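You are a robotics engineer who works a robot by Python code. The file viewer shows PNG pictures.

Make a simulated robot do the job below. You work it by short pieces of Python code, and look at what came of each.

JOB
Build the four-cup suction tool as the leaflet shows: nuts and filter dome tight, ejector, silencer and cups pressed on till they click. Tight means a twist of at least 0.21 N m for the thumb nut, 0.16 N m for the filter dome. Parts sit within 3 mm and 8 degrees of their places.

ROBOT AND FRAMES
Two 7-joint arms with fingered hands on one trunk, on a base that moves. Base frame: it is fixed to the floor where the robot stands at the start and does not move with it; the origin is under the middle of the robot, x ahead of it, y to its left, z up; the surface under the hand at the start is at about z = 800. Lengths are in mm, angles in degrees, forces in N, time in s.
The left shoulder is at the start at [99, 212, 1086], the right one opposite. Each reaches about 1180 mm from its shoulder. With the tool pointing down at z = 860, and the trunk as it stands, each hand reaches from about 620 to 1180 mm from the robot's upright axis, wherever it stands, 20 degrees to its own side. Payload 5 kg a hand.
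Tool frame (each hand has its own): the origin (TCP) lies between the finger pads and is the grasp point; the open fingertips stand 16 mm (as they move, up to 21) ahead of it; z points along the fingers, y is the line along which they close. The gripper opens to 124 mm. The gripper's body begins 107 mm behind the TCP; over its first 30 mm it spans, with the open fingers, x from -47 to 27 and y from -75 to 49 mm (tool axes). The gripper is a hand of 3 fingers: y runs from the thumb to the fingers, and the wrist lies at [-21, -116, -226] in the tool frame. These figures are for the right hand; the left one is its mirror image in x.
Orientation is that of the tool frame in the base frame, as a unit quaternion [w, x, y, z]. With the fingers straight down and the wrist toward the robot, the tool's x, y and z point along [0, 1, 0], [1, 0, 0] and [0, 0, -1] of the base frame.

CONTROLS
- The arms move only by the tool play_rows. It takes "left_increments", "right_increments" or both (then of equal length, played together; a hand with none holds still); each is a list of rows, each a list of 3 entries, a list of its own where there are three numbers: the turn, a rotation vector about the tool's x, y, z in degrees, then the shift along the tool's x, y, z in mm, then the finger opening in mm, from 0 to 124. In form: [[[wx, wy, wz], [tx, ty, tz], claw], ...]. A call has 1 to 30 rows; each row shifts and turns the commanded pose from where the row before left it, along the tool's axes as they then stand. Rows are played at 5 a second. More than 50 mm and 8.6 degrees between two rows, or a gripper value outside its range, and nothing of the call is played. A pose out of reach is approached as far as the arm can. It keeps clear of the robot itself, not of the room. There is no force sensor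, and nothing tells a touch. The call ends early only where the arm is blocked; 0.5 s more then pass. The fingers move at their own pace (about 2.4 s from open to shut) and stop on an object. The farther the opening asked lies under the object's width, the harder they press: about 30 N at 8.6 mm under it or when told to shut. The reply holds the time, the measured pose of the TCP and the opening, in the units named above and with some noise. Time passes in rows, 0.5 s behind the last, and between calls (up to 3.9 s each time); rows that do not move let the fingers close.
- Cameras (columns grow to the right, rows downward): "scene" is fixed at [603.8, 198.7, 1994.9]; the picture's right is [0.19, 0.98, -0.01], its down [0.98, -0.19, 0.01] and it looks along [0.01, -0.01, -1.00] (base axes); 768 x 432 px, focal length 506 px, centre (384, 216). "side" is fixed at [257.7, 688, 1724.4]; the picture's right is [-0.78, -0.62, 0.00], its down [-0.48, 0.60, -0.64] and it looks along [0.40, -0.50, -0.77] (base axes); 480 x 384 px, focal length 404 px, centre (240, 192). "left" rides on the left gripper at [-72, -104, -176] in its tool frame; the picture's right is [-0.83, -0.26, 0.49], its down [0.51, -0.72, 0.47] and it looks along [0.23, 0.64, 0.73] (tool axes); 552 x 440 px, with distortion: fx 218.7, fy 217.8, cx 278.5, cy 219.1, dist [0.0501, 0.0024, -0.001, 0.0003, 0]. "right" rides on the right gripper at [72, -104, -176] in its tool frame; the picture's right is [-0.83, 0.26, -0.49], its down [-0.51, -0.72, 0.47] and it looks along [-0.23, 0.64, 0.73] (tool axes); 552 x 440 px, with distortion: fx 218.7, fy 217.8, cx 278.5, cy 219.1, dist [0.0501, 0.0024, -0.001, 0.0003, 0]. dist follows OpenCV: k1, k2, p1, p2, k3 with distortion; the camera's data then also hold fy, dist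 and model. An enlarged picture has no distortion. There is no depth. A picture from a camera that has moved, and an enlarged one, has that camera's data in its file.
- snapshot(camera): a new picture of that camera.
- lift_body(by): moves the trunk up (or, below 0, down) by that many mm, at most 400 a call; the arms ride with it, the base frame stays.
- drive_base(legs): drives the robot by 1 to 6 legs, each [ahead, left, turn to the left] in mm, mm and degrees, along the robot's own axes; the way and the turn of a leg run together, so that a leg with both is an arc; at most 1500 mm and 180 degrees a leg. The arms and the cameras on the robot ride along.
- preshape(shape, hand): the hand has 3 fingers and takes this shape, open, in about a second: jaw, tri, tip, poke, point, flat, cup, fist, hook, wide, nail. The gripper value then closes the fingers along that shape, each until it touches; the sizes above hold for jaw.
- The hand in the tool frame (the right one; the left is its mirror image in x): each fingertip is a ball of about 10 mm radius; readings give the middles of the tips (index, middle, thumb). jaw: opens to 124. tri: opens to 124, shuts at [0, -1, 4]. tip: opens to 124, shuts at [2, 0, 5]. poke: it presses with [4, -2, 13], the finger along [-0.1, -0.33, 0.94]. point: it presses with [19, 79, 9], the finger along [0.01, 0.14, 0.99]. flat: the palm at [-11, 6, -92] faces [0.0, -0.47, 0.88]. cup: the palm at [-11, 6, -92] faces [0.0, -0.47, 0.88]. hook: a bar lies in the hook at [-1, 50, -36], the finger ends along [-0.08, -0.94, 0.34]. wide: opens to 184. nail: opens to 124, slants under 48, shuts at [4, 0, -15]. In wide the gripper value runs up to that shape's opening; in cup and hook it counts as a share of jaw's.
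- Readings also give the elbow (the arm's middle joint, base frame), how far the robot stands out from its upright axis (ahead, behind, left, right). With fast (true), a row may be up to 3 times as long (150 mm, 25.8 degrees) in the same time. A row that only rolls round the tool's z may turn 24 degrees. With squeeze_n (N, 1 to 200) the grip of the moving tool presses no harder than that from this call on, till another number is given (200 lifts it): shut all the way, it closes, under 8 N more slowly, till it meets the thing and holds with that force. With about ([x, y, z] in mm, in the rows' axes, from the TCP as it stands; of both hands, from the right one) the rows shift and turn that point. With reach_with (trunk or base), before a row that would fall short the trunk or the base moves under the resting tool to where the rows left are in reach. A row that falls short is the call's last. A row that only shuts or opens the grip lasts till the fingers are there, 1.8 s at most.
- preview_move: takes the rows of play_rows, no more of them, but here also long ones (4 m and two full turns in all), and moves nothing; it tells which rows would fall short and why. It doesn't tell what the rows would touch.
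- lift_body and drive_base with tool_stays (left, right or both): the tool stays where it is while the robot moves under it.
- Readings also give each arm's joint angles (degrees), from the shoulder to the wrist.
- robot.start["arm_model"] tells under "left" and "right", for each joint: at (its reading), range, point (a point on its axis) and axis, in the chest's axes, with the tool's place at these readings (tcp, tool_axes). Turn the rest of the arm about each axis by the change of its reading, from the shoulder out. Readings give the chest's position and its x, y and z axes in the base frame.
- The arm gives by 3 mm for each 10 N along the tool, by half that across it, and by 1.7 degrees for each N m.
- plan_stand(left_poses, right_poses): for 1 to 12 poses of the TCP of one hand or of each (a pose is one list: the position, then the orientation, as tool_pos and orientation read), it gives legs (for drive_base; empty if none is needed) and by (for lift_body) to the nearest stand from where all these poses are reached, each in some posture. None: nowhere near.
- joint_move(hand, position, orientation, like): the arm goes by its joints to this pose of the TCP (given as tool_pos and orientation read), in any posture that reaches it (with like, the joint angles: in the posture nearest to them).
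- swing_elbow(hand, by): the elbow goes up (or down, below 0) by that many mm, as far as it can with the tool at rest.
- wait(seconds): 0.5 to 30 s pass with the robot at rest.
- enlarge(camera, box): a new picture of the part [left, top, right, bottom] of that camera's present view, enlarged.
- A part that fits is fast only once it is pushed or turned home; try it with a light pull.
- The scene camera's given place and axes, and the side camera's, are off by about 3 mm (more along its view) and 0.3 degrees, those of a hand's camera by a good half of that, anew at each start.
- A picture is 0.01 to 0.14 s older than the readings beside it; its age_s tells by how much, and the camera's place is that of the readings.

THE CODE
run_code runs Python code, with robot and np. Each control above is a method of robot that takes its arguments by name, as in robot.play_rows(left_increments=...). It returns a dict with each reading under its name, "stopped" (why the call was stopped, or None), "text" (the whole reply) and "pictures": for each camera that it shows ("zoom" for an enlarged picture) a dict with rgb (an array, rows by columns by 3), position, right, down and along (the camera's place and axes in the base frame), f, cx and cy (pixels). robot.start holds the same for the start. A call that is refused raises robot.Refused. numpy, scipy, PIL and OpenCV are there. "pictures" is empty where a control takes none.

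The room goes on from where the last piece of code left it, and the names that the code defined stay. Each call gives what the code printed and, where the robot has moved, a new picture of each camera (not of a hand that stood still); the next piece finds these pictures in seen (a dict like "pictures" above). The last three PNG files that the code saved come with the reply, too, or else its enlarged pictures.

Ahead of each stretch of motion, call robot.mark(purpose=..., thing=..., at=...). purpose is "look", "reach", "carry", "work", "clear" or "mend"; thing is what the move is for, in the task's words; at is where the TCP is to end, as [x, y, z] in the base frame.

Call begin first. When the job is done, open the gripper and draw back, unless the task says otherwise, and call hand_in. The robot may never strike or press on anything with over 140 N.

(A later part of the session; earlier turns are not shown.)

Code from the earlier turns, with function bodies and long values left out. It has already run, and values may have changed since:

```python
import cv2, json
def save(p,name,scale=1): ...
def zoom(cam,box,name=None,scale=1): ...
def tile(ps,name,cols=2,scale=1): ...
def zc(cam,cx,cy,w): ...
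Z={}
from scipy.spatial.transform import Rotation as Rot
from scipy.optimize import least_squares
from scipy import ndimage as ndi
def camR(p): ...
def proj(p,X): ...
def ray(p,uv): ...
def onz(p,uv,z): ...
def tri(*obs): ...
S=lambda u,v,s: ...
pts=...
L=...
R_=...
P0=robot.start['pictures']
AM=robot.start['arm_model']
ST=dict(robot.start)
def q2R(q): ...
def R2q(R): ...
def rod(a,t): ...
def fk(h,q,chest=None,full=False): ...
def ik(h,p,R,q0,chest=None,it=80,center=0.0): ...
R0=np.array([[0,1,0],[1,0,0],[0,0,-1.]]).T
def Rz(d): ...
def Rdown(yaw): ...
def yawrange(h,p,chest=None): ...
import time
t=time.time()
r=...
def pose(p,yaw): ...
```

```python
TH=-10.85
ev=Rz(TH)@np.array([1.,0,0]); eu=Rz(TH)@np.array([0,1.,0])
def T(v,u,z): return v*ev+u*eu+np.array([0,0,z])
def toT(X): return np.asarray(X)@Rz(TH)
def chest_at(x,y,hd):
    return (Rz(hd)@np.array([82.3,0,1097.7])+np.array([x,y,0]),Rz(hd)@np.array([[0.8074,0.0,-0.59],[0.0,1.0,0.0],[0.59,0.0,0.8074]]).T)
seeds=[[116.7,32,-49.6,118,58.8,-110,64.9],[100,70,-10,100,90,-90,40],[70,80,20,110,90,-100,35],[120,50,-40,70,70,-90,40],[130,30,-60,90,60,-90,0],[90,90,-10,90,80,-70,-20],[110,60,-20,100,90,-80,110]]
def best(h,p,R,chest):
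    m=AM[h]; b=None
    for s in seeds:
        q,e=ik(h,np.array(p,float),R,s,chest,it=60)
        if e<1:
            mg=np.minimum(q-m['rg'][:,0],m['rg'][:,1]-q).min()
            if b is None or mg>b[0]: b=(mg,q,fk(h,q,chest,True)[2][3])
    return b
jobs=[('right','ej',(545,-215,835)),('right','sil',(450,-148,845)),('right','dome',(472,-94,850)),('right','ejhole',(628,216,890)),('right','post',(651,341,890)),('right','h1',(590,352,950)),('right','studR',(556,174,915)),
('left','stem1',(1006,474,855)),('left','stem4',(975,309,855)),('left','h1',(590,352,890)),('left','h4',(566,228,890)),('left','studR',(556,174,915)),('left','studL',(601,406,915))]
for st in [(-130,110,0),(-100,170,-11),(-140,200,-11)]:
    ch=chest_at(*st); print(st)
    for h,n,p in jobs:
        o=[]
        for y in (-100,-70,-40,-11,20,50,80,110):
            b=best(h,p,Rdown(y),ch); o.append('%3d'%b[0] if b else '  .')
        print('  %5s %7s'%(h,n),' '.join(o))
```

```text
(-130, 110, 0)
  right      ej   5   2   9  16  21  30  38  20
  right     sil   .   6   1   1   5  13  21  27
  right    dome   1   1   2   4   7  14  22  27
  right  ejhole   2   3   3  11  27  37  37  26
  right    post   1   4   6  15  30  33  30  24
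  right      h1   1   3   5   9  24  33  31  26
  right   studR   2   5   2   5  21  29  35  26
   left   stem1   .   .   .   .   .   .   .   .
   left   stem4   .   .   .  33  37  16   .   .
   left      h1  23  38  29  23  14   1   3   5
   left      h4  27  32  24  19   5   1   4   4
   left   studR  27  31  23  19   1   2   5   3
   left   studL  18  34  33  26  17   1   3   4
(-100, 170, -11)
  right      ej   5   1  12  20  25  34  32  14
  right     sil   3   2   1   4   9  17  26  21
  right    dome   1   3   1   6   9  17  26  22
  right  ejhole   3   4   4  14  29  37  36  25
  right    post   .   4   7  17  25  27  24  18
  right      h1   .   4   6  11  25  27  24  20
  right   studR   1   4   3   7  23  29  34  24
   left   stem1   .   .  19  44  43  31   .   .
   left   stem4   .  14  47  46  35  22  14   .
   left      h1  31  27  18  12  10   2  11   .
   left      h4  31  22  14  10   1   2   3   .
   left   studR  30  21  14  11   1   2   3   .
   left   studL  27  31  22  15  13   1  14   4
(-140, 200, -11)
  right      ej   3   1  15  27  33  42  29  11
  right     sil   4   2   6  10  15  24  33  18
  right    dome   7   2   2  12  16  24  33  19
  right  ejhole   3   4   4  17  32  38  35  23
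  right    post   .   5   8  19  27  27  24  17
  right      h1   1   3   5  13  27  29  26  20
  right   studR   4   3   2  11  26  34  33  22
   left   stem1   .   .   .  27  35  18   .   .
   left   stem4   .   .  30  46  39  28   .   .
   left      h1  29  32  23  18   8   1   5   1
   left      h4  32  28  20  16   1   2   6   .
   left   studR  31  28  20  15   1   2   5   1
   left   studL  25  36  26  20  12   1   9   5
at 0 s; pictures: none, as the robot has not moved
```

```python
lib=r'''
CAMWH={'scene':(768,432),'side':(480,384),'left':(552,440),'right':(552,440)}
CAL={k:np.zeros(6) for k in CAMWH}   # camera-frame correction: shift mm, turn deg
def corr(p,cal=None):
    c=(CAL if cal is None else cal)[p['cam']]
    if '_R' not in p: p['_R']=camR(p)
    R=p['_R']; o=np.array(p['position'],float)+c[:3]@R
    R=Rot.from_rotvec(np.radians(c[3:])).as_matrix().T@R
    return o,R
def cproj(p,X,cal=None,oR=None):
    o,R=corr(p,cal) if oR is None else oR; c=(np.asarray(X,float)-o)@R.T
    return np.stack([p['f']*c[...,0]/c[...,2]+p['cx'],p['f']*c[...,1]/c[...,2]+p['cy']],-1)
def cray(p,uv):
    o,R=corr(p); d=np.array([(uv[0]-p['cx'])/p['f'],(uv[1]-p['cy'])/p['f'],1.0])@R
    return o,d/np.linalg.norm(d)
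def conz(p,uv,z):
    o,d=cray(p,uv); return o+d*(z-o[2])/d[2]
def ctri(*obs):
    A=np.zeros((3,3));b=np.zeros(3);rs=[]
    for p,uv in obs:
        o,d=cray(p,uv);M=np.eye(3)-np.outer(d,d);A+=M;b+=M@o;rs.append((o,M))
    X=np.linalg.solve(A,b)
    return X,np.array([np.linalg.norm(M@(X-o)) for o,M in rs])
RAW={}
def raw(cam):
    if cam not in RAW:
        p=robot.snapshot(camera=cam)['pictures'][cam]; p['cam']=cam; RAW[cam]=p
    return RAW[cam]
def rawproj(p,X):
    o,R=corr(p); c=(np.asarray(X,float)-o)@R.T; x,y=c[0]/c[2],c[1]/c[2]
    if 'dist' in p:
        k1,k2,p1,p2,k3=p['dist']; r2=x*x+y*y; g=1+k1*r2+k2*r2*r2
        x,y=x*g+2*p1*x*y+p2*(r2+2*x*x),y*g+p1*(r2+2*y*y)+2*p2*x*y
    return np.array([p['f']*x+p['cx'],p.get('fy',p['f'])*y+p['cy']]),c[2]
def look(cam,X,size=0,minw=None):
    p=raw(cam); uv,d=rawproj(p,X); W,H=CAMWH[cam]
    w=min(W,max(size*p['f']/d,minw or W/6)); h=w*H/W
    l=np.clip(uv[0]-w/2,0,W-w); t=np.clip(uv[1]-h/2,0,H-h)
    z=robot.enlarge(camera=cam,box=[int(l),int(t),int(l+w),int(t+h)])['pictures']['zoom']; z['cam']=cam
    return z
def basis(n):
    n=np.asarray(n,float); n=n/np.linalg.norm(n); a=np.array([1.,0,0]) if abs(n[0])<0.9 else np.array([0,1.,0])
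    a=a-n*(a@n); a/=np.linalg.norm(a); return a,np.cross(n,a),n
ZU=np.array([0,0,1.])
# primitives: ('c',centre,axis,r,arc) arc all/front/back ; ('s',a,b,ra,rb) cone silhouettes ; ('l',a,b)
def samples(pr,o,N=48):
    k=pr[0]
    if k=='c':
        c=np.asarray(pr[1],float); n=np.asarray(pr[2],float); n=n/np.linalg.norm(n); r=pr[3]; arc=pr[4] if len(pr)>4 else 'all'
        a=o-c; a=a-n*(a@n); a/=np.linalg.norm(a)+1e-12; b=np.cross(n,a)
        if arc=='all': t=np.linspace(0,2*np.pi,N,endpoint=False)
        elif arc=='front': t=np.linspace(-1.4,1.4,N//2)
        elif arc=='back': t=np.pi+np.linspace(-1.4,1.4,N//2)
        else: t=np.radians(np.linspace(arc[0],arc[1],N//2))
        return c+r*(np.outer(np.cos(t),a)+np.outer(np.sin(t),b)),np.outer(-np.sin(t),a)+np.outer(np.cos(t),b)
    if k=='s':
        A=np.asarray(pr[1],float);B=np.asarray(pr[2],float); n=(B-A)/np.linalg.norm(B-A); ra=pr[3]; rb=pr[4] if len(pr)>4 else ra
        a=o-(A+B)/2; a=a-n*(a@n); d=np.linalg.norm(a); a/=d; b=np.cross(n,a); s=min(0.99,(ra+rb)/2/d); c=np.sqrt(1-s*s)
        t=np.linspace(0.05,0.95,N//4)[:,None]; C=A+(B-A)*t; rr=ra+(rb-ra)*t
        return np.r_[C+rr*(s*a+c*b),C+rr*(s*a-c*b)],np.r_[np.tile(n,(len(t),1)),np.tile(-n,(len(t),1))]
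    if k=='l':
        A=np.asarray(pr[1],float);B=np.asarray(pr[2],float); t=np.linspace(0.03,0.97,N//2)[:,None]
        return A+(B-A)*t,np.tile((B-A)/np.linalg.norm(B-A),(len(t),1))
def allsamples(prs,o):
    ss=[samples(pr,o) for pr in prs]; return np.concatenate([s[0] for s in ss]),np.concatenate([s[1] for s in ss])
def fimg(p):
    if '_f' not in p: p['_f']=ndi.gaussian_filter(np.asarray(p['rgb'],np.float32),(0.8,0.8,0))
    return p['_f']
def findedges(p,uv,nn,w,thr=3.0):
    im=fimg(p); s=np.arange(-w-1,w+1.01,0.5); P=uv[:,None,:]+s[None,:,None]*nn[:,None,:]-0.5
    tt=np.stack([-nn[:,1],nn[:,0]],1)
    v=0
    for k in (-1.5,0,1.5):
        Q=P+k*tt[:,None,:]
        v=v+np.stack([ndi.map_coordinates(im[...,c],[Q[...,1],Q[...,0]],order=1,mode='nearest') for c in range(3)],-1)/3
    g=np.linalg.norm(v[:,2:]-v[:,:-2],axis=-1); s=s[1:-1]
    pk=np.zeros_like(g,bool); pk[:,1:-1]=(g[:,1:-1]>=g[:,:-2])&(g[:,1:-1]>=g[:,2:])
    sc=np.where(pk,np.sqrt(g)*np.exp(-0.5*(s/(0.9*w))**2),0); i=np.clip(sc.argmax(1),1,len(s)-2); ar=np.arange(len(i))
    a,b,c=g[ar,i-1],g[ar,i],g[ar,i+1]; off=s[i]+0.5*np.clip(0.5*(a-c)/(a-2*b+c-1e-9),-1,1)
    H,W=im.shape[:2]; ok=(sc.max(1)>0)&(b>thr)&(uv[:,0]>2)&(uv[:,0]<W-2)&(uv[:,1]>2)&(uv[:,1]<H-2)
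    return uv+off[:,None]*nn,ok
def efit(model,x0,pics,ws=(10,6,3,2),prior=None,calf=None,verbose=True,thr=3.0):
    # model(x,p)->primitives ; prior=(mean,sigma) ; calf(x)->cal dict
    x=np.array(x0,float)
    for w in ws:
        D=[]
        for p in pics:
            oR=corr(p,calf(x) if calf else None); prs=model(x,p)
            if not prs: D.append(None); continue
            X,Tn=allsamples(prs,oR[0]); uv=cproj(p,X,oR=oR); t=cproj(p,X+0.05*Tn,oR=oR)-uv
            t/=np.linalg.norm(t,axis=1)[:,None]+1e-12; nn=np.stack([t[:,1],-t[:,0]],1)
            e,ok=findedges(p,uv,nn,w,thr)
            if 'mask' in p: ok&=p['mask'](e,X)
            D.append((e,nn,ok))
        def res(x,split=False):
            out=[]; cal=calf(x) if calf else None
            for p,d in zip(pics,D):
                if d is None: continue
                oR=corr(p,cal); X,_=allsamples(model(x,p),oR[0]); out.append((((cproj(p,X,oR=oR)-d[0])*d[1]).sum(1))[d[2]])
            if split: return out
            r=np.concatenate(out); c=max(0.6,w/4); r=np.sign(r)*c*np.sqrt(np.log1p((r/c)**2))
            if prior is not None: r=np.r_[r,3*(x-prior[0])/prior[1]]
            return r
        x=least_squares(res,x,diff_step=None,x_scale=1.0,max_nfev=12).x
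    if verbose: print('  fit:',' '.join('%s n%d med%.2f'%(p['cam'],len(r),np.median(np.abs(r)) if len(r) else -1) for p,r in zip([p for p,d in zip(pics,D) if d is not None],res(x,True))))
    return x
def overlay(p,prs,sc=1,cal=None,col=(255,0,255),pts=None):
    im=np.asarray(p['rgb']).astype(np.uint8).copy()
    if sc!=1: im=cv2.resize(im,None,fx=sc,fy=sc,interpolation=cv2.INTER_CUBIC)
    oR=corr(p,cal)
    if prs:
        X,_=allsamples(prs,oR[0])
        for u,v in cproj(p,X,oR=oR)*sc-0.5:
            if abs(u)<5000 and abs(v)<5000: cv2.circle(im,(int(u*16),int(v*16)),14,col,-1,cv2.LINE_AA,4)
    if pts is not None:
        for u,v in cproj(p,np.array(pts),oR=oR)*sc-0.5:
            if abs(u)<5000 and abs(v)<5000: cv2.drawMarker(im,(int(round(u)),int(round(v))),(0,255,255),cv2.MARKER_CROSS,9,1)
    return im
'''
open('lib.py','w').write(lib); exec(lib)
PC=np.array([609.6,284.6,870.])
plate_pics=[look('scene',PC+d*eu,150) for d in (-75,75)]+[look('left',PC+d*eu,190) for d in (-70,70)]+[look('side',PC+110*eu,100),look('right',PC-120*eu+30*ev,120)]
LB0={c:[look(c,X,120) for X in (T(900,610,840),T(900,510,840),T(800,620,830))] for c in ('scene','side','left')}
def plate_pt(x,dv,du,dz=0):
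    R=Rz(x[3]); return np.array([x[0],x[1],x[2]])+R@np.array([dv,du,dz])
# x: centre of hole row, z top, yaw, pitch, half length, near edge, far edge, dv of ejector, r hole, r ej
def plate_model(x,p):
    P=lambda a,b,c=0:plate_pt(x,a,b,c); L=x[5]
    prs=[('l',P(x[6],-L),P(x[6],L)),('l',P(x[7],-L),P(x[7],L)),('l',P(x[6],-L),P(x[7],-L)),('l',P(x[6],L),P(x[7],L))]
    prs+=[('c',P(0,k*x[4]),ZU,x[9]) for k in (1.5,.5,-.5,-1.5)]+[('c',P(x[8],-1.5*x[4]),ZU,x[10])]
    return prs
xp=[578.5,290.2,870,-10.85,42,135.5,-25,88,62,4.4,6.3]
for i in range(0,4,2):
    xx=efit(plate_model,xp,plate_pics[i:i+2],prior=(np.array(xp),np.array([10,10,.01,1,1,3,3,3,3,1,1]))); print(xx)
tile([overlay(p,plate_model(xp,p)) for p in plate_pics],'a.png')
```

```text
fit: scene n280 med0.05 scene n288 med0.06
[579.12 291.12 870.   -10.72  42.06 135.15 -25.05  88.15  62.12   4.31   6.29]
  fit: left n216 med0.22 left n136 med0.23
[578.96 289.16 870.   -10.68  42.08 135.3  -27.03  86.13  60.1    6.14   6.3 ]
at 0 s; pictures: a.png
```

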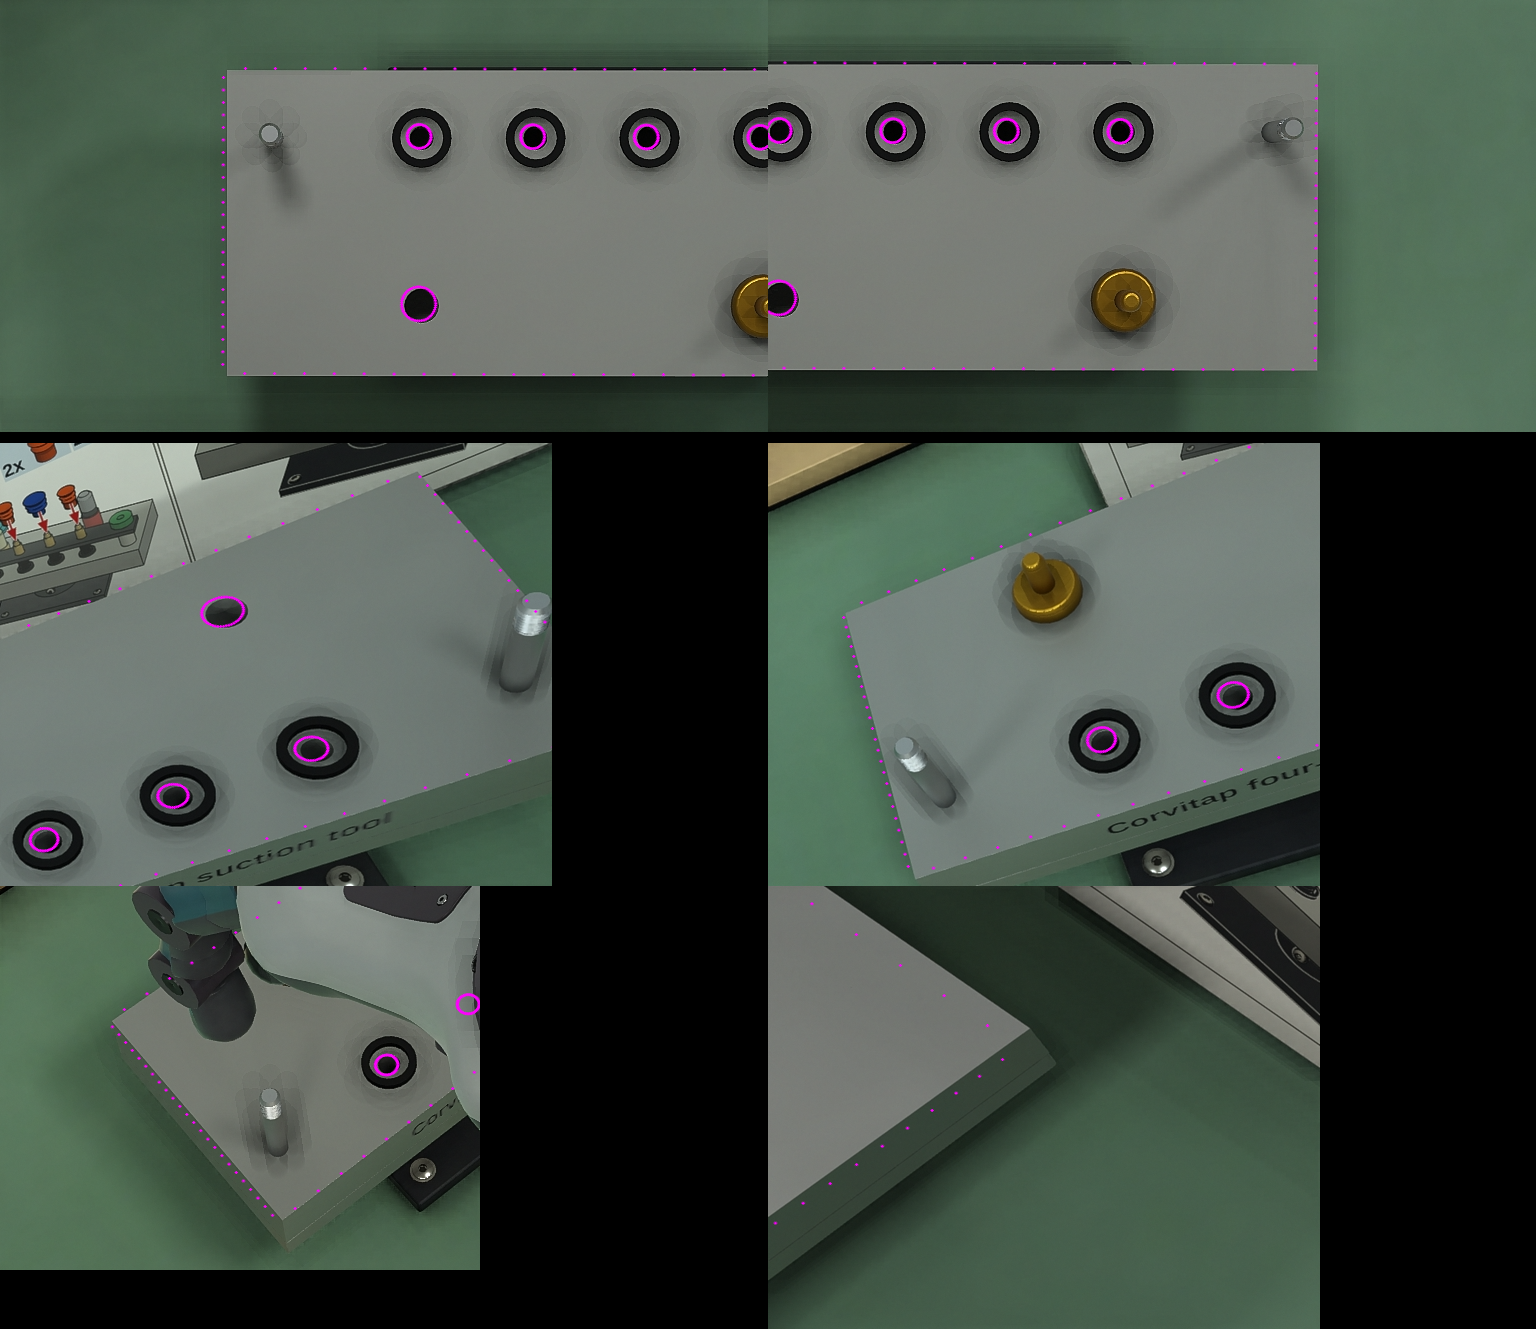

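```python
TH=-10.7
ev=Rz(TH)@np.array([1.,0,0]); eu=Rz(TH)@np.array([0,1.,0])
LOG=[]
def upd(r,show=True):
    global ST
    RAW.clear()
    ST.update({k:v for k,v in r.items() if k!='pictures'}); LOG.append({k:v for k,v in r.items() if k!='pictures'})
    for c,p in r.get('pictures',{}).items():
        if c in CAMWH: p['cam']=c; RAW[c]=p
    if r.get('stopped'): print('STOPPED:',r['stopped'])
    return r
robot.mark(purpose='reach',thing='ejector',at=[525,-5,1071])
r=upd(robot.drive_base(legs=[[-152,177,-10.7]])); print(r['text'])
for c in r['pictures']: print(c,{k:v for k,v in r['pictures'][c].items() if k!='rgb'})
```

```text
time: 2.8
left_tool_pos: [420.8, 533.9, 1105.3]
left_orientation: [0.0, 0.77, 0.638, 0.001]
left_width: 123.6
left_shape: jaw
left_fingertips: [[-8.4, 71.2, 3.7], [16.1, 70.4, 5.7], [0.3, -72.1, 2.2]]
left_joint angles: [35.9, 80.5, 46.9, 132.0, 90.6, -101.9, 35.7]
left_elbow: [114.3, 840.0, 1033.6]
right_tool_pos: [531.6, -5.6, 1071.4]
right_orientation: [0.0, 0.771, 0.637, 0.0]
right_width: 123.7
right_shape: jaw
right_fingertips: [[8.6, 71.6, 4.3], [-15.6, 72.2, 4.9], [0.0, -71.5, 1.4]]
right_joint angles: [116.7, 32.0, -49.6, 118.1, 58.8, -115.2, 64.9]
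right_elbow: [291.3, -342.9, 1041.9]
trunk travel left (down, up): [-275.0, 288.0]
robot x, y, heading: [-136.0, 189.9, -10.9]
stands out: [786.0, 297.0, 773.0, 534.0]
chest position: [-54.2, 172.5, 1097.8]
chest axes: [[0.7929, -0.1515, -0.5902], [0.1878, 0.9822, 0.0001], [0.5797, -0.1109, 0.8072]]
at 3 s; pictures: scene, right, left, side
```

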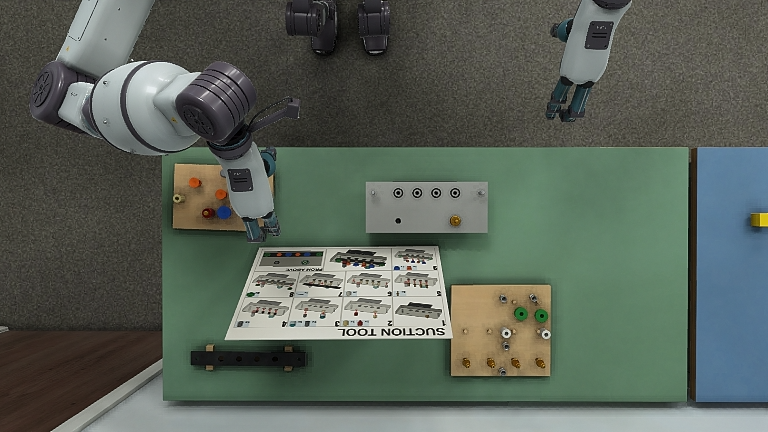

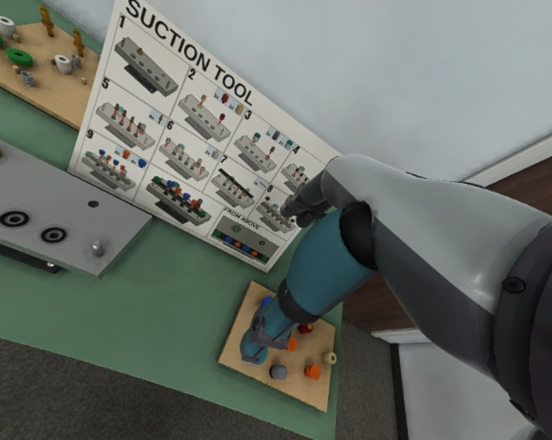

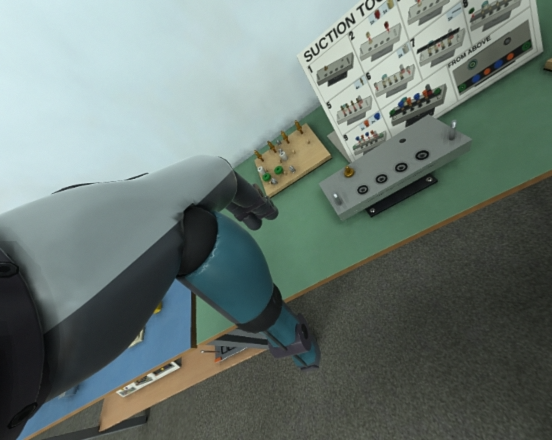

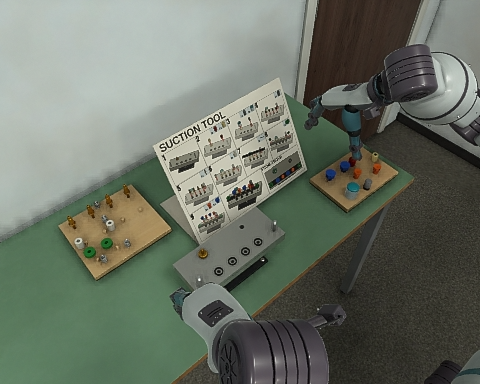

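```python
for c in ('left','right'): p=raw(c); print(c,p['position'],p['along'].tolist())
plate_pics+=[look('left',PC+d*eu,190) for d in (-70,70)]+[look('side',PC+d*eu,200) for d in (-60,60)]+[look('right',PC-70*eu,200)]
RB1={c:look(c,[505,-215,835],150) for c in ('scene','side','right')}
tile([overlay(p,plate_model(xp,p)) for p in plate_pics[6:]],'a.png',cols=3)
tile([RB1['scene'],RB1['side'],RB1['right'],look('right',[860,450,830],200)],'b.png',scale=1.2)
```

```text
left [ 304.6  480.4 1280.2] [0.6731, 0.1062, -0.7319]
right [ 442.2   85.3 1247.5] [0.5858, -0.3479, -0.7319]
at 3 s; pictures: a.png, b.png
```

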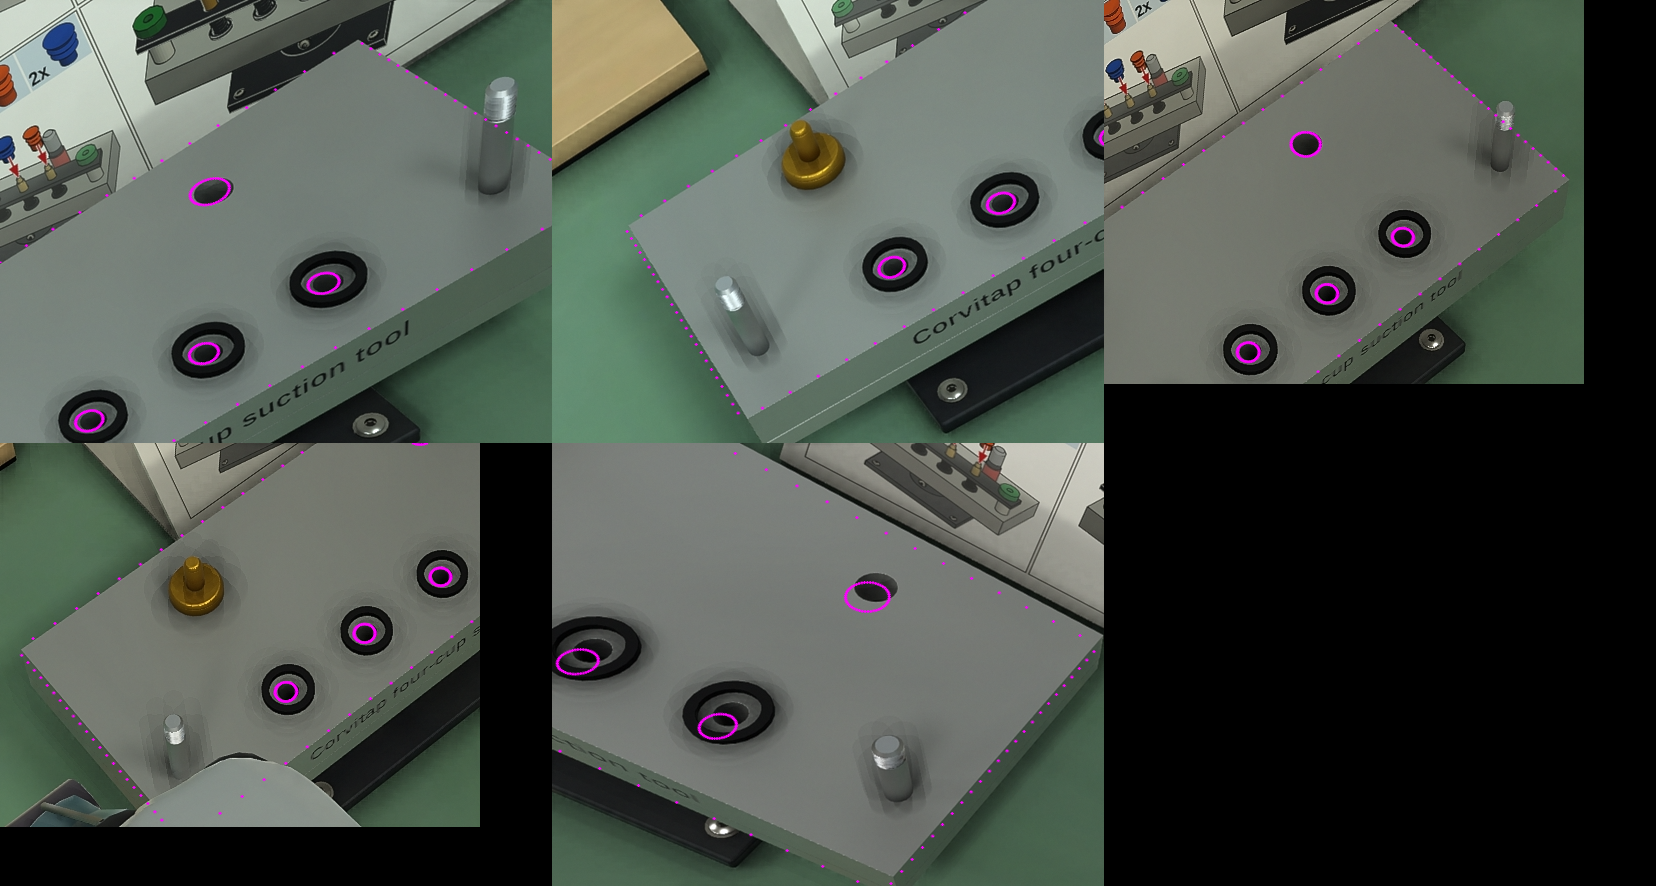

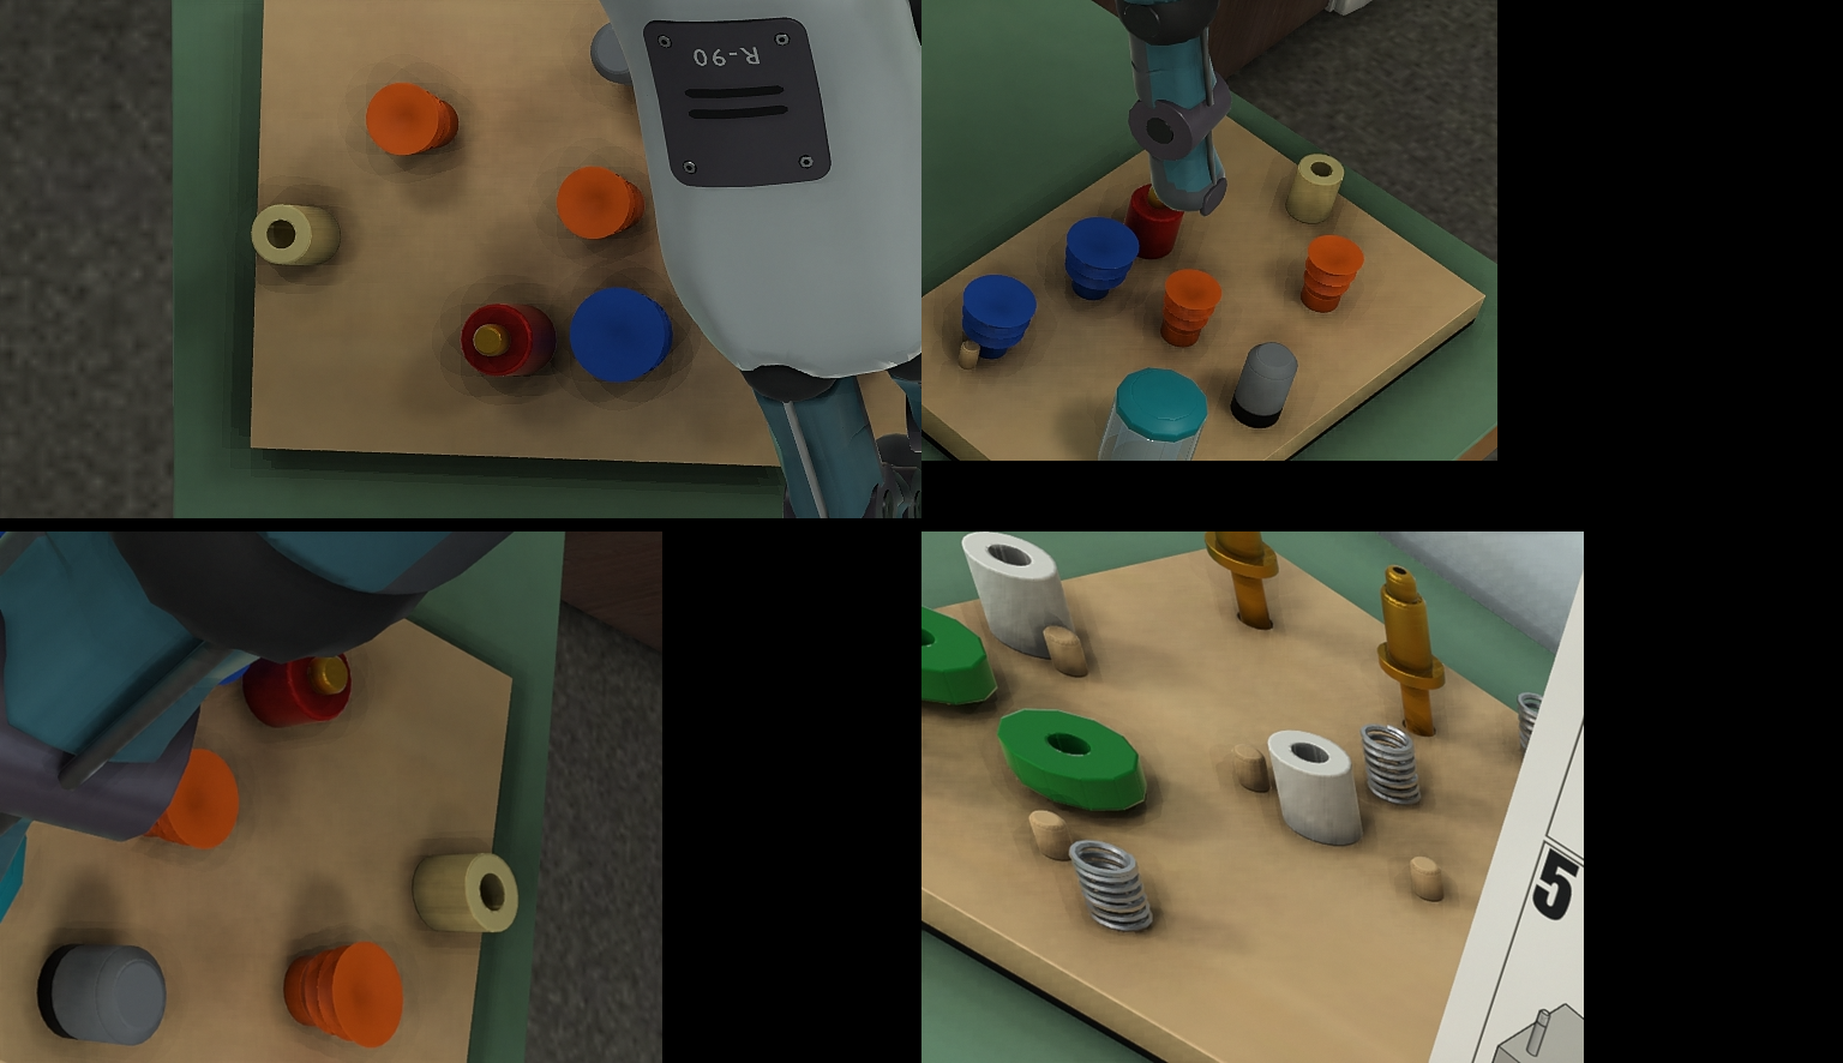

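```python
lib2=r'''
ADJ={}
def shot(p): return (p['cam'],)+tuple(np.round(p['position'],1))+tuple(np.round(p['along'],4))
def corr(p,cal=None):
    if '_R' not in p: p['_R']=camR(p); p['_s']=shot(p)
    c=CAL[p['cam']]+ADJ.get(p['_s'],0)
    if cal is not None: c=c+cal.get(p['_s'],0)
    R=p['_R']; o=np.array(p['position'],float)+c[:3]@R
    R=Rot.from_rotvec(np.radians(c[3:])).as_matrix().T@R
    return o,R
def PP(dv,du,dz=0): return PL[:3]+Rz(PL[3])@np.array([dv,du,dz])
def plate_prims(s=None,parts='ehrsbj',holes=(1.5,.5,-.5,-1.5)):
    s=PS if s is None else s
    prs=[]
    if 'e' in parts: prs+=[('l',PP(-25,-135),PP(-25,135)),('l',PP(88,-135),PP(88,135)),('l',PP(-25,-135),PP(88,-135)),('l',PP(-25,135),PP(88,135))]
    for k in holes:
        if 'h' in parts: prs+=[('c',PP(0,42*k),ZU,4.3,'back')]
        if 'r' in parts: prs+=[('c',PP(0,42*k),ZU,s[0],'front'),('c',PP(0,42*k,s[2]),ZU,s[0],'back'),('c',PP(0,42*k,s[2]),ZU,s[1],'front'),('c',PP(0,42*k),ZU,s[1],'back')]
    if 'j' in parts: prs+=[('c',PP(62,-63),ZU,6.3)]
    if 's' in parts:
        for k in (1,-1): prs+=[('s',PP(0,k*s[3],2),PP(0,k*s[3],s[5]-4),s[4]),('c',PP(0,k*s[3],s[5]),ZU,s[6],'back'),('c',PP(0,k*s[3]),ZU,s[4],'front')]
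    if 'b' in parts: prs+=[('c',PP(62,63),ZU,s[7],'front'),('c',PP(62,63,s[8]),ZU,s[7],(100,130)),('c',PP(62,63,s[8]),ZU,s[7],(230,260)),('s',PP(62,63,s[8]+2),PP(62,63,s[10]-2),s[9]),('c',PP(62,63,s[10]),ZU,s[11],'back')]
    return prs
def register(pics,model,sig=(3,0.4),ws=(16,10,6,3,2),verbose=True):
    k=shot(pics[0]); sg=np.array([sig[0]]*3+[sig[1]]*3)
    a0=ADJ.get(k,np.zeros(6))
    d=efit(lambda x,p:model,np.zeros(6),pics,ws=ws,prior=(-a0,sg),calf=lambda x:{k:x},verbose=verbose)
    ADJ[k]=a0+d; return ADJ[k]
'''
open('lib2.py','w').write(lib2); exec(lib2)
PL=np.array([579.0,290.5,870,-10.7]); PS=np.array([11,7.7,2.5,118,4,41,3.2,11.7,7,3.8,22,3.0])
for p in plate_pics: p.pop('_R',None)
groups={}
for p in plate_pics: groups.setdefault(shot(p),[]).append(p)
for it in range(2):
    for k,g in groups.items():
        if it==0: register(g,plate_prims(parts='ej'),ws=(20,12,6),verbose=False)
        print(k[:4],register(g,plate_prims(parts='ejr' if it==0 else 'ehrsbj'),ws=(5,3,2)))
    PS=efit(lambda x,p:plate_prims(x,'rsb'),PS,[p for p in plate_pics],ws=(6,3,2),prior=(PS,np.ones(12)*2),verbose=False); print(PS)
tile([overlay(p,plate_prims()) for p in [plate_pics[i] for i in (2,3,6,7,9,10)]],'a.png',cols=3)
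```

```text
fit: scene n449 med0.27 scene n447 med0.29
('scene', np.float64(603.8), np.float64(198.7), np.float64(1994.9)) [ 0.19 -0.27  1.22 -0.01 -0.04 -0.03]
  fit: left n374 med0.24 left n241 med0.22
('left', np.float64(376.1), np.float64(370.6), np.float64(1281.4)) [-0.08  0.49  2.03  0.16 -0.1  -0.04]
  fit: side n137 med0.19 side n387 med0.19 side n332 med0.19
('side', np.float64(257.7), np.float64(688.0), np.float64(1724.4)) [ 0.29  0.51 -0.97  0.01 -0.08  0.1 ]
  fit: right n14 med0.14
('right', np.float64(584.6), np.float64(7.3), np.float64(1247.6)) [-0.52  1.38 -0.86 -0.16 -0.12 -0.09]
  fit: left n368 med0.19 left n270 med0.19
('left', np.float64(304.6), np.float64(480.4), np.float64(1280.2)) [-0.69  1.42  0.9   0.09 -0.08 -0.13]
  fit: right n275 med0.21
('right', np.float64(442.2), np.float64(85.3), np.float64(1247.5)) [ 0.08  1.91 -3.45 -0.15 -0.06 -0.08]
[ 10.92   7.84   2.65 118.07   3.97  41.7    2.88  11.67   4.52   4.    22.93   3.27]
  fit: scene n628 med0.08 scene n736 med0.09
('scene', np.float64(603.8), np.float64(198.7), np.float64(1994.9)) [-0.05 -0.37  1.2  -0.02 -0.02 -0.03]
  fit: left n513 med0.11 left n478 med0.12
('left', np.float64(376.1), np.float64(370.6), np.float64(1281.4)) [-0.05  0.54  2.12  0.17 -0.1  -0.04]
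  fit: side n241 med0.13 side n523 med0.11 side n588 med0.12
('side', np.float64(257.7), np.float64(688.0), np.float64(1724.4)) [ 0.95 -0.02 -1.3  -0.01 -0.12  0.12]
  fit: right n14 med0.14
('right', np.float64(584.6), np.float64(7.3), np.float64(1247.6)) [-0.52  1.38 -0.86 -0.16 -0.12 -0.09]
  fit: left n509 med0.14 left n503 med0.14
('left', np.float64(304.6), np.float64(480.4), np.float64(1280.2)) [-0.76  1.27  0.79  0.08 -0.08 -0.13]
  fit: right n395 med0.14
('right', np.float64(442.2), np.float64(85.3), np.float64(1247.5)) [-0.07  2.23 -3.76 -0.15 -0.03 -0.01]
[ 10.9    7.86   2.79 118.06   3.96  41.8    2.88  11.67   4.53   4.01  23.08   3.25]
at 3 s; pictures: a.png
```

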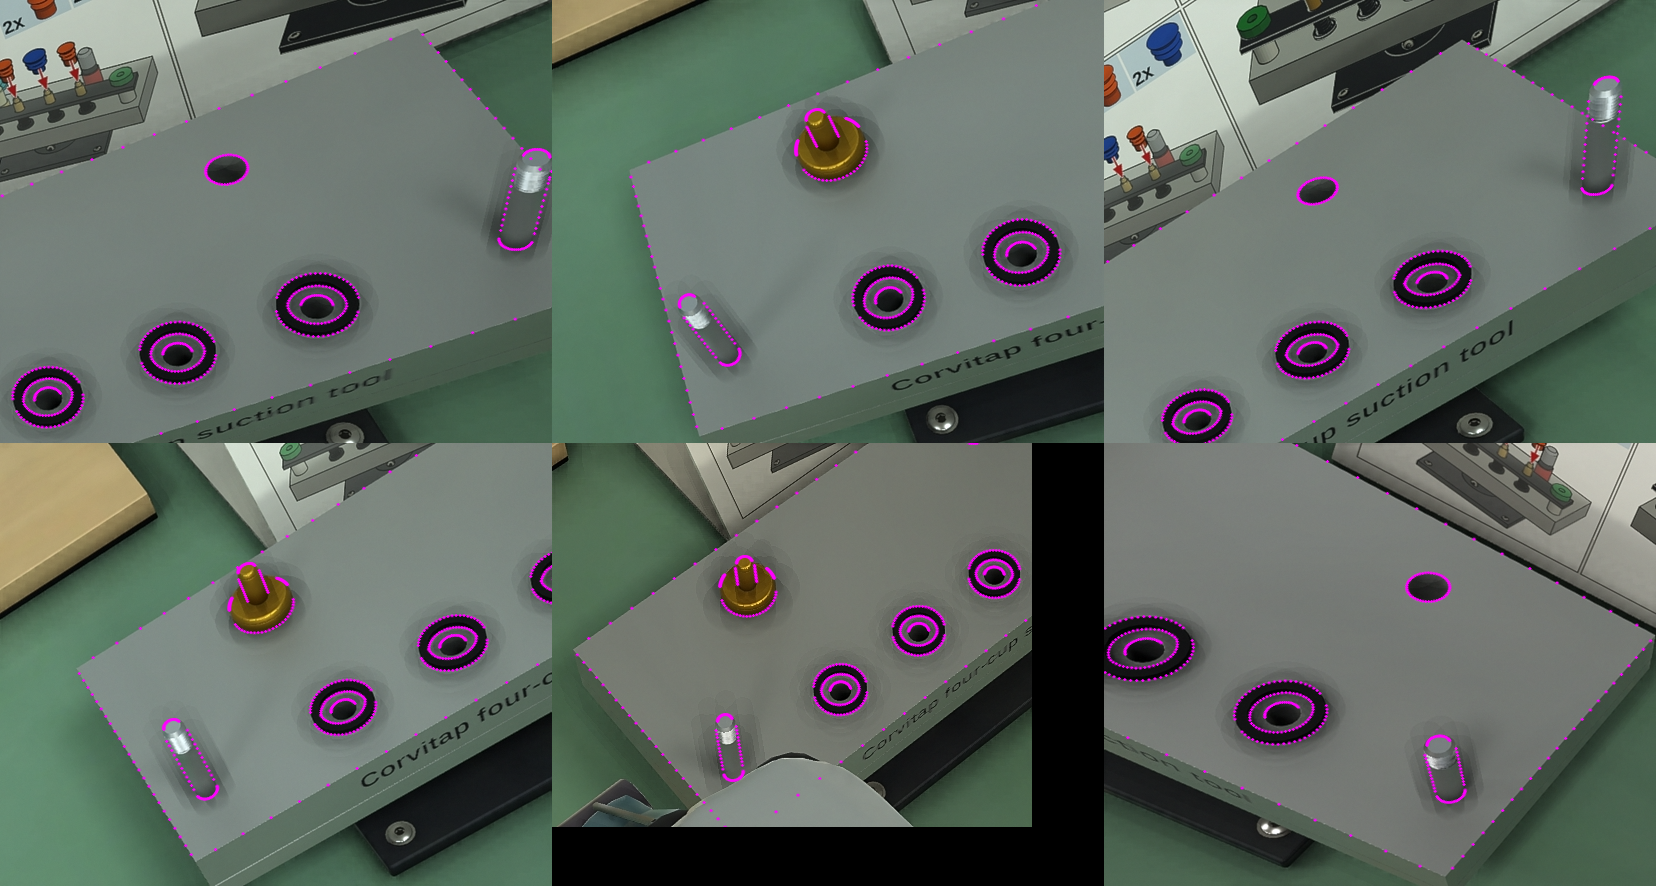

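```python
for k in Z:
    Z[k]['cam']={'s':'scene','d':'side','l':'left','r':'right'}[k[0]]
for n,a,b in [('filter',(281,234),(1321-921,169)),('ej',(488,340),None),('or1',(401,119),(1335-921,255)),('or2',(592,203),(1193-921,290)),('bl1',(617,335),(1102-921,240))]:
    if b: print(n,*ctri((RB1['scene'],S(*a,1.2)),(RB1['side'],S(*b,1.2))))
print('ej',*ctri((RB1['scene'],S(488,340,1.2)),(RB1['right'],S(330,675-531,1.2))),*ctri((RB1['scene'],S(488,340,1.2)),(Z['dR'],S(1068-720,162,1.5))))
print('filter',*ctri((RB1['scene'],S(281,234,1.2)),(RB1['right'],S(492,892-531,1.2))))
print('bl2',conz(Z['dR'],S(905-720,270,1.5),849),'peg',conz(Z['dR'],S(876-720,320,1.5),829))
RBs=[look('side',X,100) for X in ([520,-235,835],[480,-110,835],[520,-150,835])]
tile(RBs+[look('right',[500,-240,835],100)],'a.png',scale=1.5)
```

```text
filter [ 485.22 -268.97  842.05] [0.1 0.1]
or1 [ 456.92 -223.73  844.28] [0.23 0.23]
or2 [ 494.07 -169.42  843.86] [0.11 0.11]
bl1 [ 536.67 -168.54  846.85] [0.07 0.07]
ej [ 531.05 -209.9   842.43] [0.94 0.94] [ 530.81 -208.45  848.1 ] [0.14 0.14]
filter [ 485.53 -269.96  838.68] [0.82 0.82]
bl2 [ 553.03 -110.42  849.  ] peg [554.87 -96.72 829.  ]
Traceback (most recent call last):
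  File "code12", line 9, in <module>
    RBs=[look('side',X,100) for X in ([520,-235,835],[480,-110,835],[520,-150,835])]
         ~~~~^^^^^^^^^^^^^^
KeyError: '_s'
at 3 s; pictures: none, as the robot has not moved
```

```python
lib2=lib2.replace("if '_R' not in p: p['_R']=camR(p); p['_s']=shot(p)","if '_s' not in p: p['_R']=camR(p); p['_s']=shot(p)").replace("ADJ={}\n","")
open('lib2.py','w').write(lib2); exec(lib2)
RBs=[look('side',X,100) for X in ([520,-235,835],[480,-110,835],[520,-150,835])]
def rect(c,yaw,a,b,z):
    R=Rz(yaw); C=[np.array([c[0],c[1],z])+R@np.array([i*a,j*b,0]) for i,j in ((-1,-1),(1,-1),(1,1),(-1,1))]
    return [('l',C[i],C[(i+1)%4]) for i in range(4)]
def tube(xy,z0,h,r,ri=None):
    a=np.array([xy[0],xy[1],z0]); b=a+h*ZU
    prs=[('c',b,ZU,r,'all'),('c',a,ZU,r,'front'),('s',a,b,r)]
    if ri: prs+=[('c',b,ZU,ri,'all')]
    return prs
def disc(xy,z,r): return [('c',np.array([xy[0],xy[1],z]),ZU,r,'all')]
print([conz(Z['sR'],u,816) for u in ((78,45),(579,63),(569,388))],[conz(Z['sL'],u,816) for u in ((154,41),(154,395),(542,395),(543,42))])
for n,uv,z in [('spc1',(527,234),842),('spc2',(370,230),842)]: print(n,conz(Z['sL'],uv,z))
RBp=[RB1['scene'],Z['sR'],RB1['side'],Z['dR']]+RBs+[RB1['right'],look('right',[500,-240,835],100)]
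LBp=LB0['scene'][:2]+LB0['side']+LB0['left']+[look('right',[900,450,830],200),look('left',[900,420,830],250),Z['dL'],Z['lL']]
def rb_model(x):
    return rect(x[0:2],x[2],x[3],x[4],x[5])+tube(x[6:8],x[5],x[8],x[9],x[10])+disc(x[11:13],x[15],x[16])+disc(x[13:15],x[15],x[16])+disc(x[17:19],x[21],x[22])+disc(x[19:21],x[21],x[22])
xr=np.array([499.5,-174,-12.5,74.5,114.5,816.5, 485.2,-269.2,24.5,9.7,4.5, 456.9,-223.7,494.1,-169.4,844,11.7, 536.7,-168.5,553,-110.4,847,15.8])
def lb_model(x):
    return rect(x[0:2],x[2],x[3],x[4],x[5])+tube(x[6:8],x[5],x[10],x[11],x[12])+tube(x[8:10],x[5],x[10],x[11],x[12])
xl=np.array([923,404.7,-10.7,105.5,115,816, 944.2,499.9,925.6,411.6,26,10,4.6])
tile([overlay(p,rb_model(xr)) for p in (RBp[0],RBp[3],RBp[7])]+[overlay(p,lb_model(xl)) for p in (LBp[0],LBp[10],LBp[8])],'a.png',cols=3)
```

```text
[array([ 402.17, -269.52,  816.  ]), array([453.05, -44.76, 816.  ]), array([598.53, -77.13, 816.  ])] [array([799.75, 311.78, 816.  ]), array([1006.5,  273.1,  816. ]), array([1048.41,  498.9 ,  816.  ]), array([842.61, 537.64, 816.  ])]
spc1 [945.08 500.79 842.  ]
spc2 [926.18 412.01 842.  ]
at 3 s; pictures: none, as the robot has not moved
```

```python
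import os
print(os.getcwd(),[(f,time.time()-os.path.getmtime(f)) for f in ('a.png','b.png')])
def Rg(p): return shot(p)
allp=[(p,'p') for p in plate_pics if not (p['cam']=='right' and p['position'][0]>580)]+[(p,'r') for p in RBp]+[(p,'l') for p in LBp]
for p,t in allp: p['tag']=t
shots=list({shot(p) for p,t in allp}); print(len(shots))
PLP=plate_prims()
def ba_model(x,p):
    return PLP if p['tag']=='p' else rb_model(x[:23]) if p['tag']=='r' else lb_model(x[23:36])
def ba_cal(x): return {k:x[36+6*i:42+6*i] for i,k in enumerate(shots)}
x0=np.r_[xr,xl,np.zeros(6*len(shots))]
sg=np.r_[np.ones(36)*5,np.tile([3,3,3,.3,.3,.3],len(shots))]; mu=x0.copy()
for i,k in enumerate(shots): mu[36+6*i:42+6*i]=-ADJ[k]
t=time.time()
xb=efit(ba_model,x0,[p for p,t_ in allp],ws=(7,4,2),prior=(mu,sg),calf=ba_cal)
print(time.time()-t); xr=xb[:23]; xl=xb[23:36]; print(xr,xl)
for k,v in ba_cal(xb).items(): ADJ[k]=ADJ[k]+v; print(k[0],k[1],ADJ[k])
tile([overlay(p,rb_model(xr)) for p in (RBp[0],RBp[3],RBp[7])]+[overlay(p,lb_model(xl)) for p in (LBp[0],LBp[10],LBp[8])],'o1.png',cols=3)
```

```text
/workdir/runs/start0 [('a.png', 11.2221097946167), ('b.png', 91.4421374797821)]
5
  fit: scene n627 med0.07 scene n737 med0.08 left n512 med0.10 left n477 med0.12 side n242 med0.12 left n509 med0.12 left n504 med0.14 side n523 med0.09 side n587 med0.10 right n395 med0.14 scene n335 med0.13 scene n262 med0.14 side n393 med0.12 side n430 med0.12 side n388 med0.12 side n333 med0.11 side n405 med0.12 right n260 med0.10 right n259 med0.12 scene n321 med0.20 scene n176 med0.20 side n287 med0.16 side n148 med0.13 side n326 med0.19 left n325 med0.19 left n277 med0.16 left n338 med0.18 right n305 med0.22 left n376 med0.19 side n382 med0.14 left n370 med0.19
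48.55683779716492
[ 500.83 -172.78  -12.63   75.08  115.06  817.52  485.34 -268.75   24.13    9.49    4.46  456.98 -222.93  494.14 -168.52  844.76   11.44  536.49 -168.88
  553.46 -113.19  844.84   14.92] [923.98 405.31 -10.69 105.2  115.08 817.83 945.43 500.45 926.45 412.18  24.67   9.92   4.45]
left 304.6 [-1.27  0.75  0.96  0.03 -0.02 -0.11]
scene 603.8 [-1.2  -0.37  1.47 -0.02  0.04 -0.03]
right 442.2 [-0.41  1.43 -4.91 -0.24  0.11 -0.06]
left 376.1 [-0.21 -0.05  2.18  0.11 -0.08 -0.01]
side 257.7 [ 1.47 -1.08 -1.49 -0.07 -0.15  0.11]
at 3 s; pictures: none, as the robot has not moved
```

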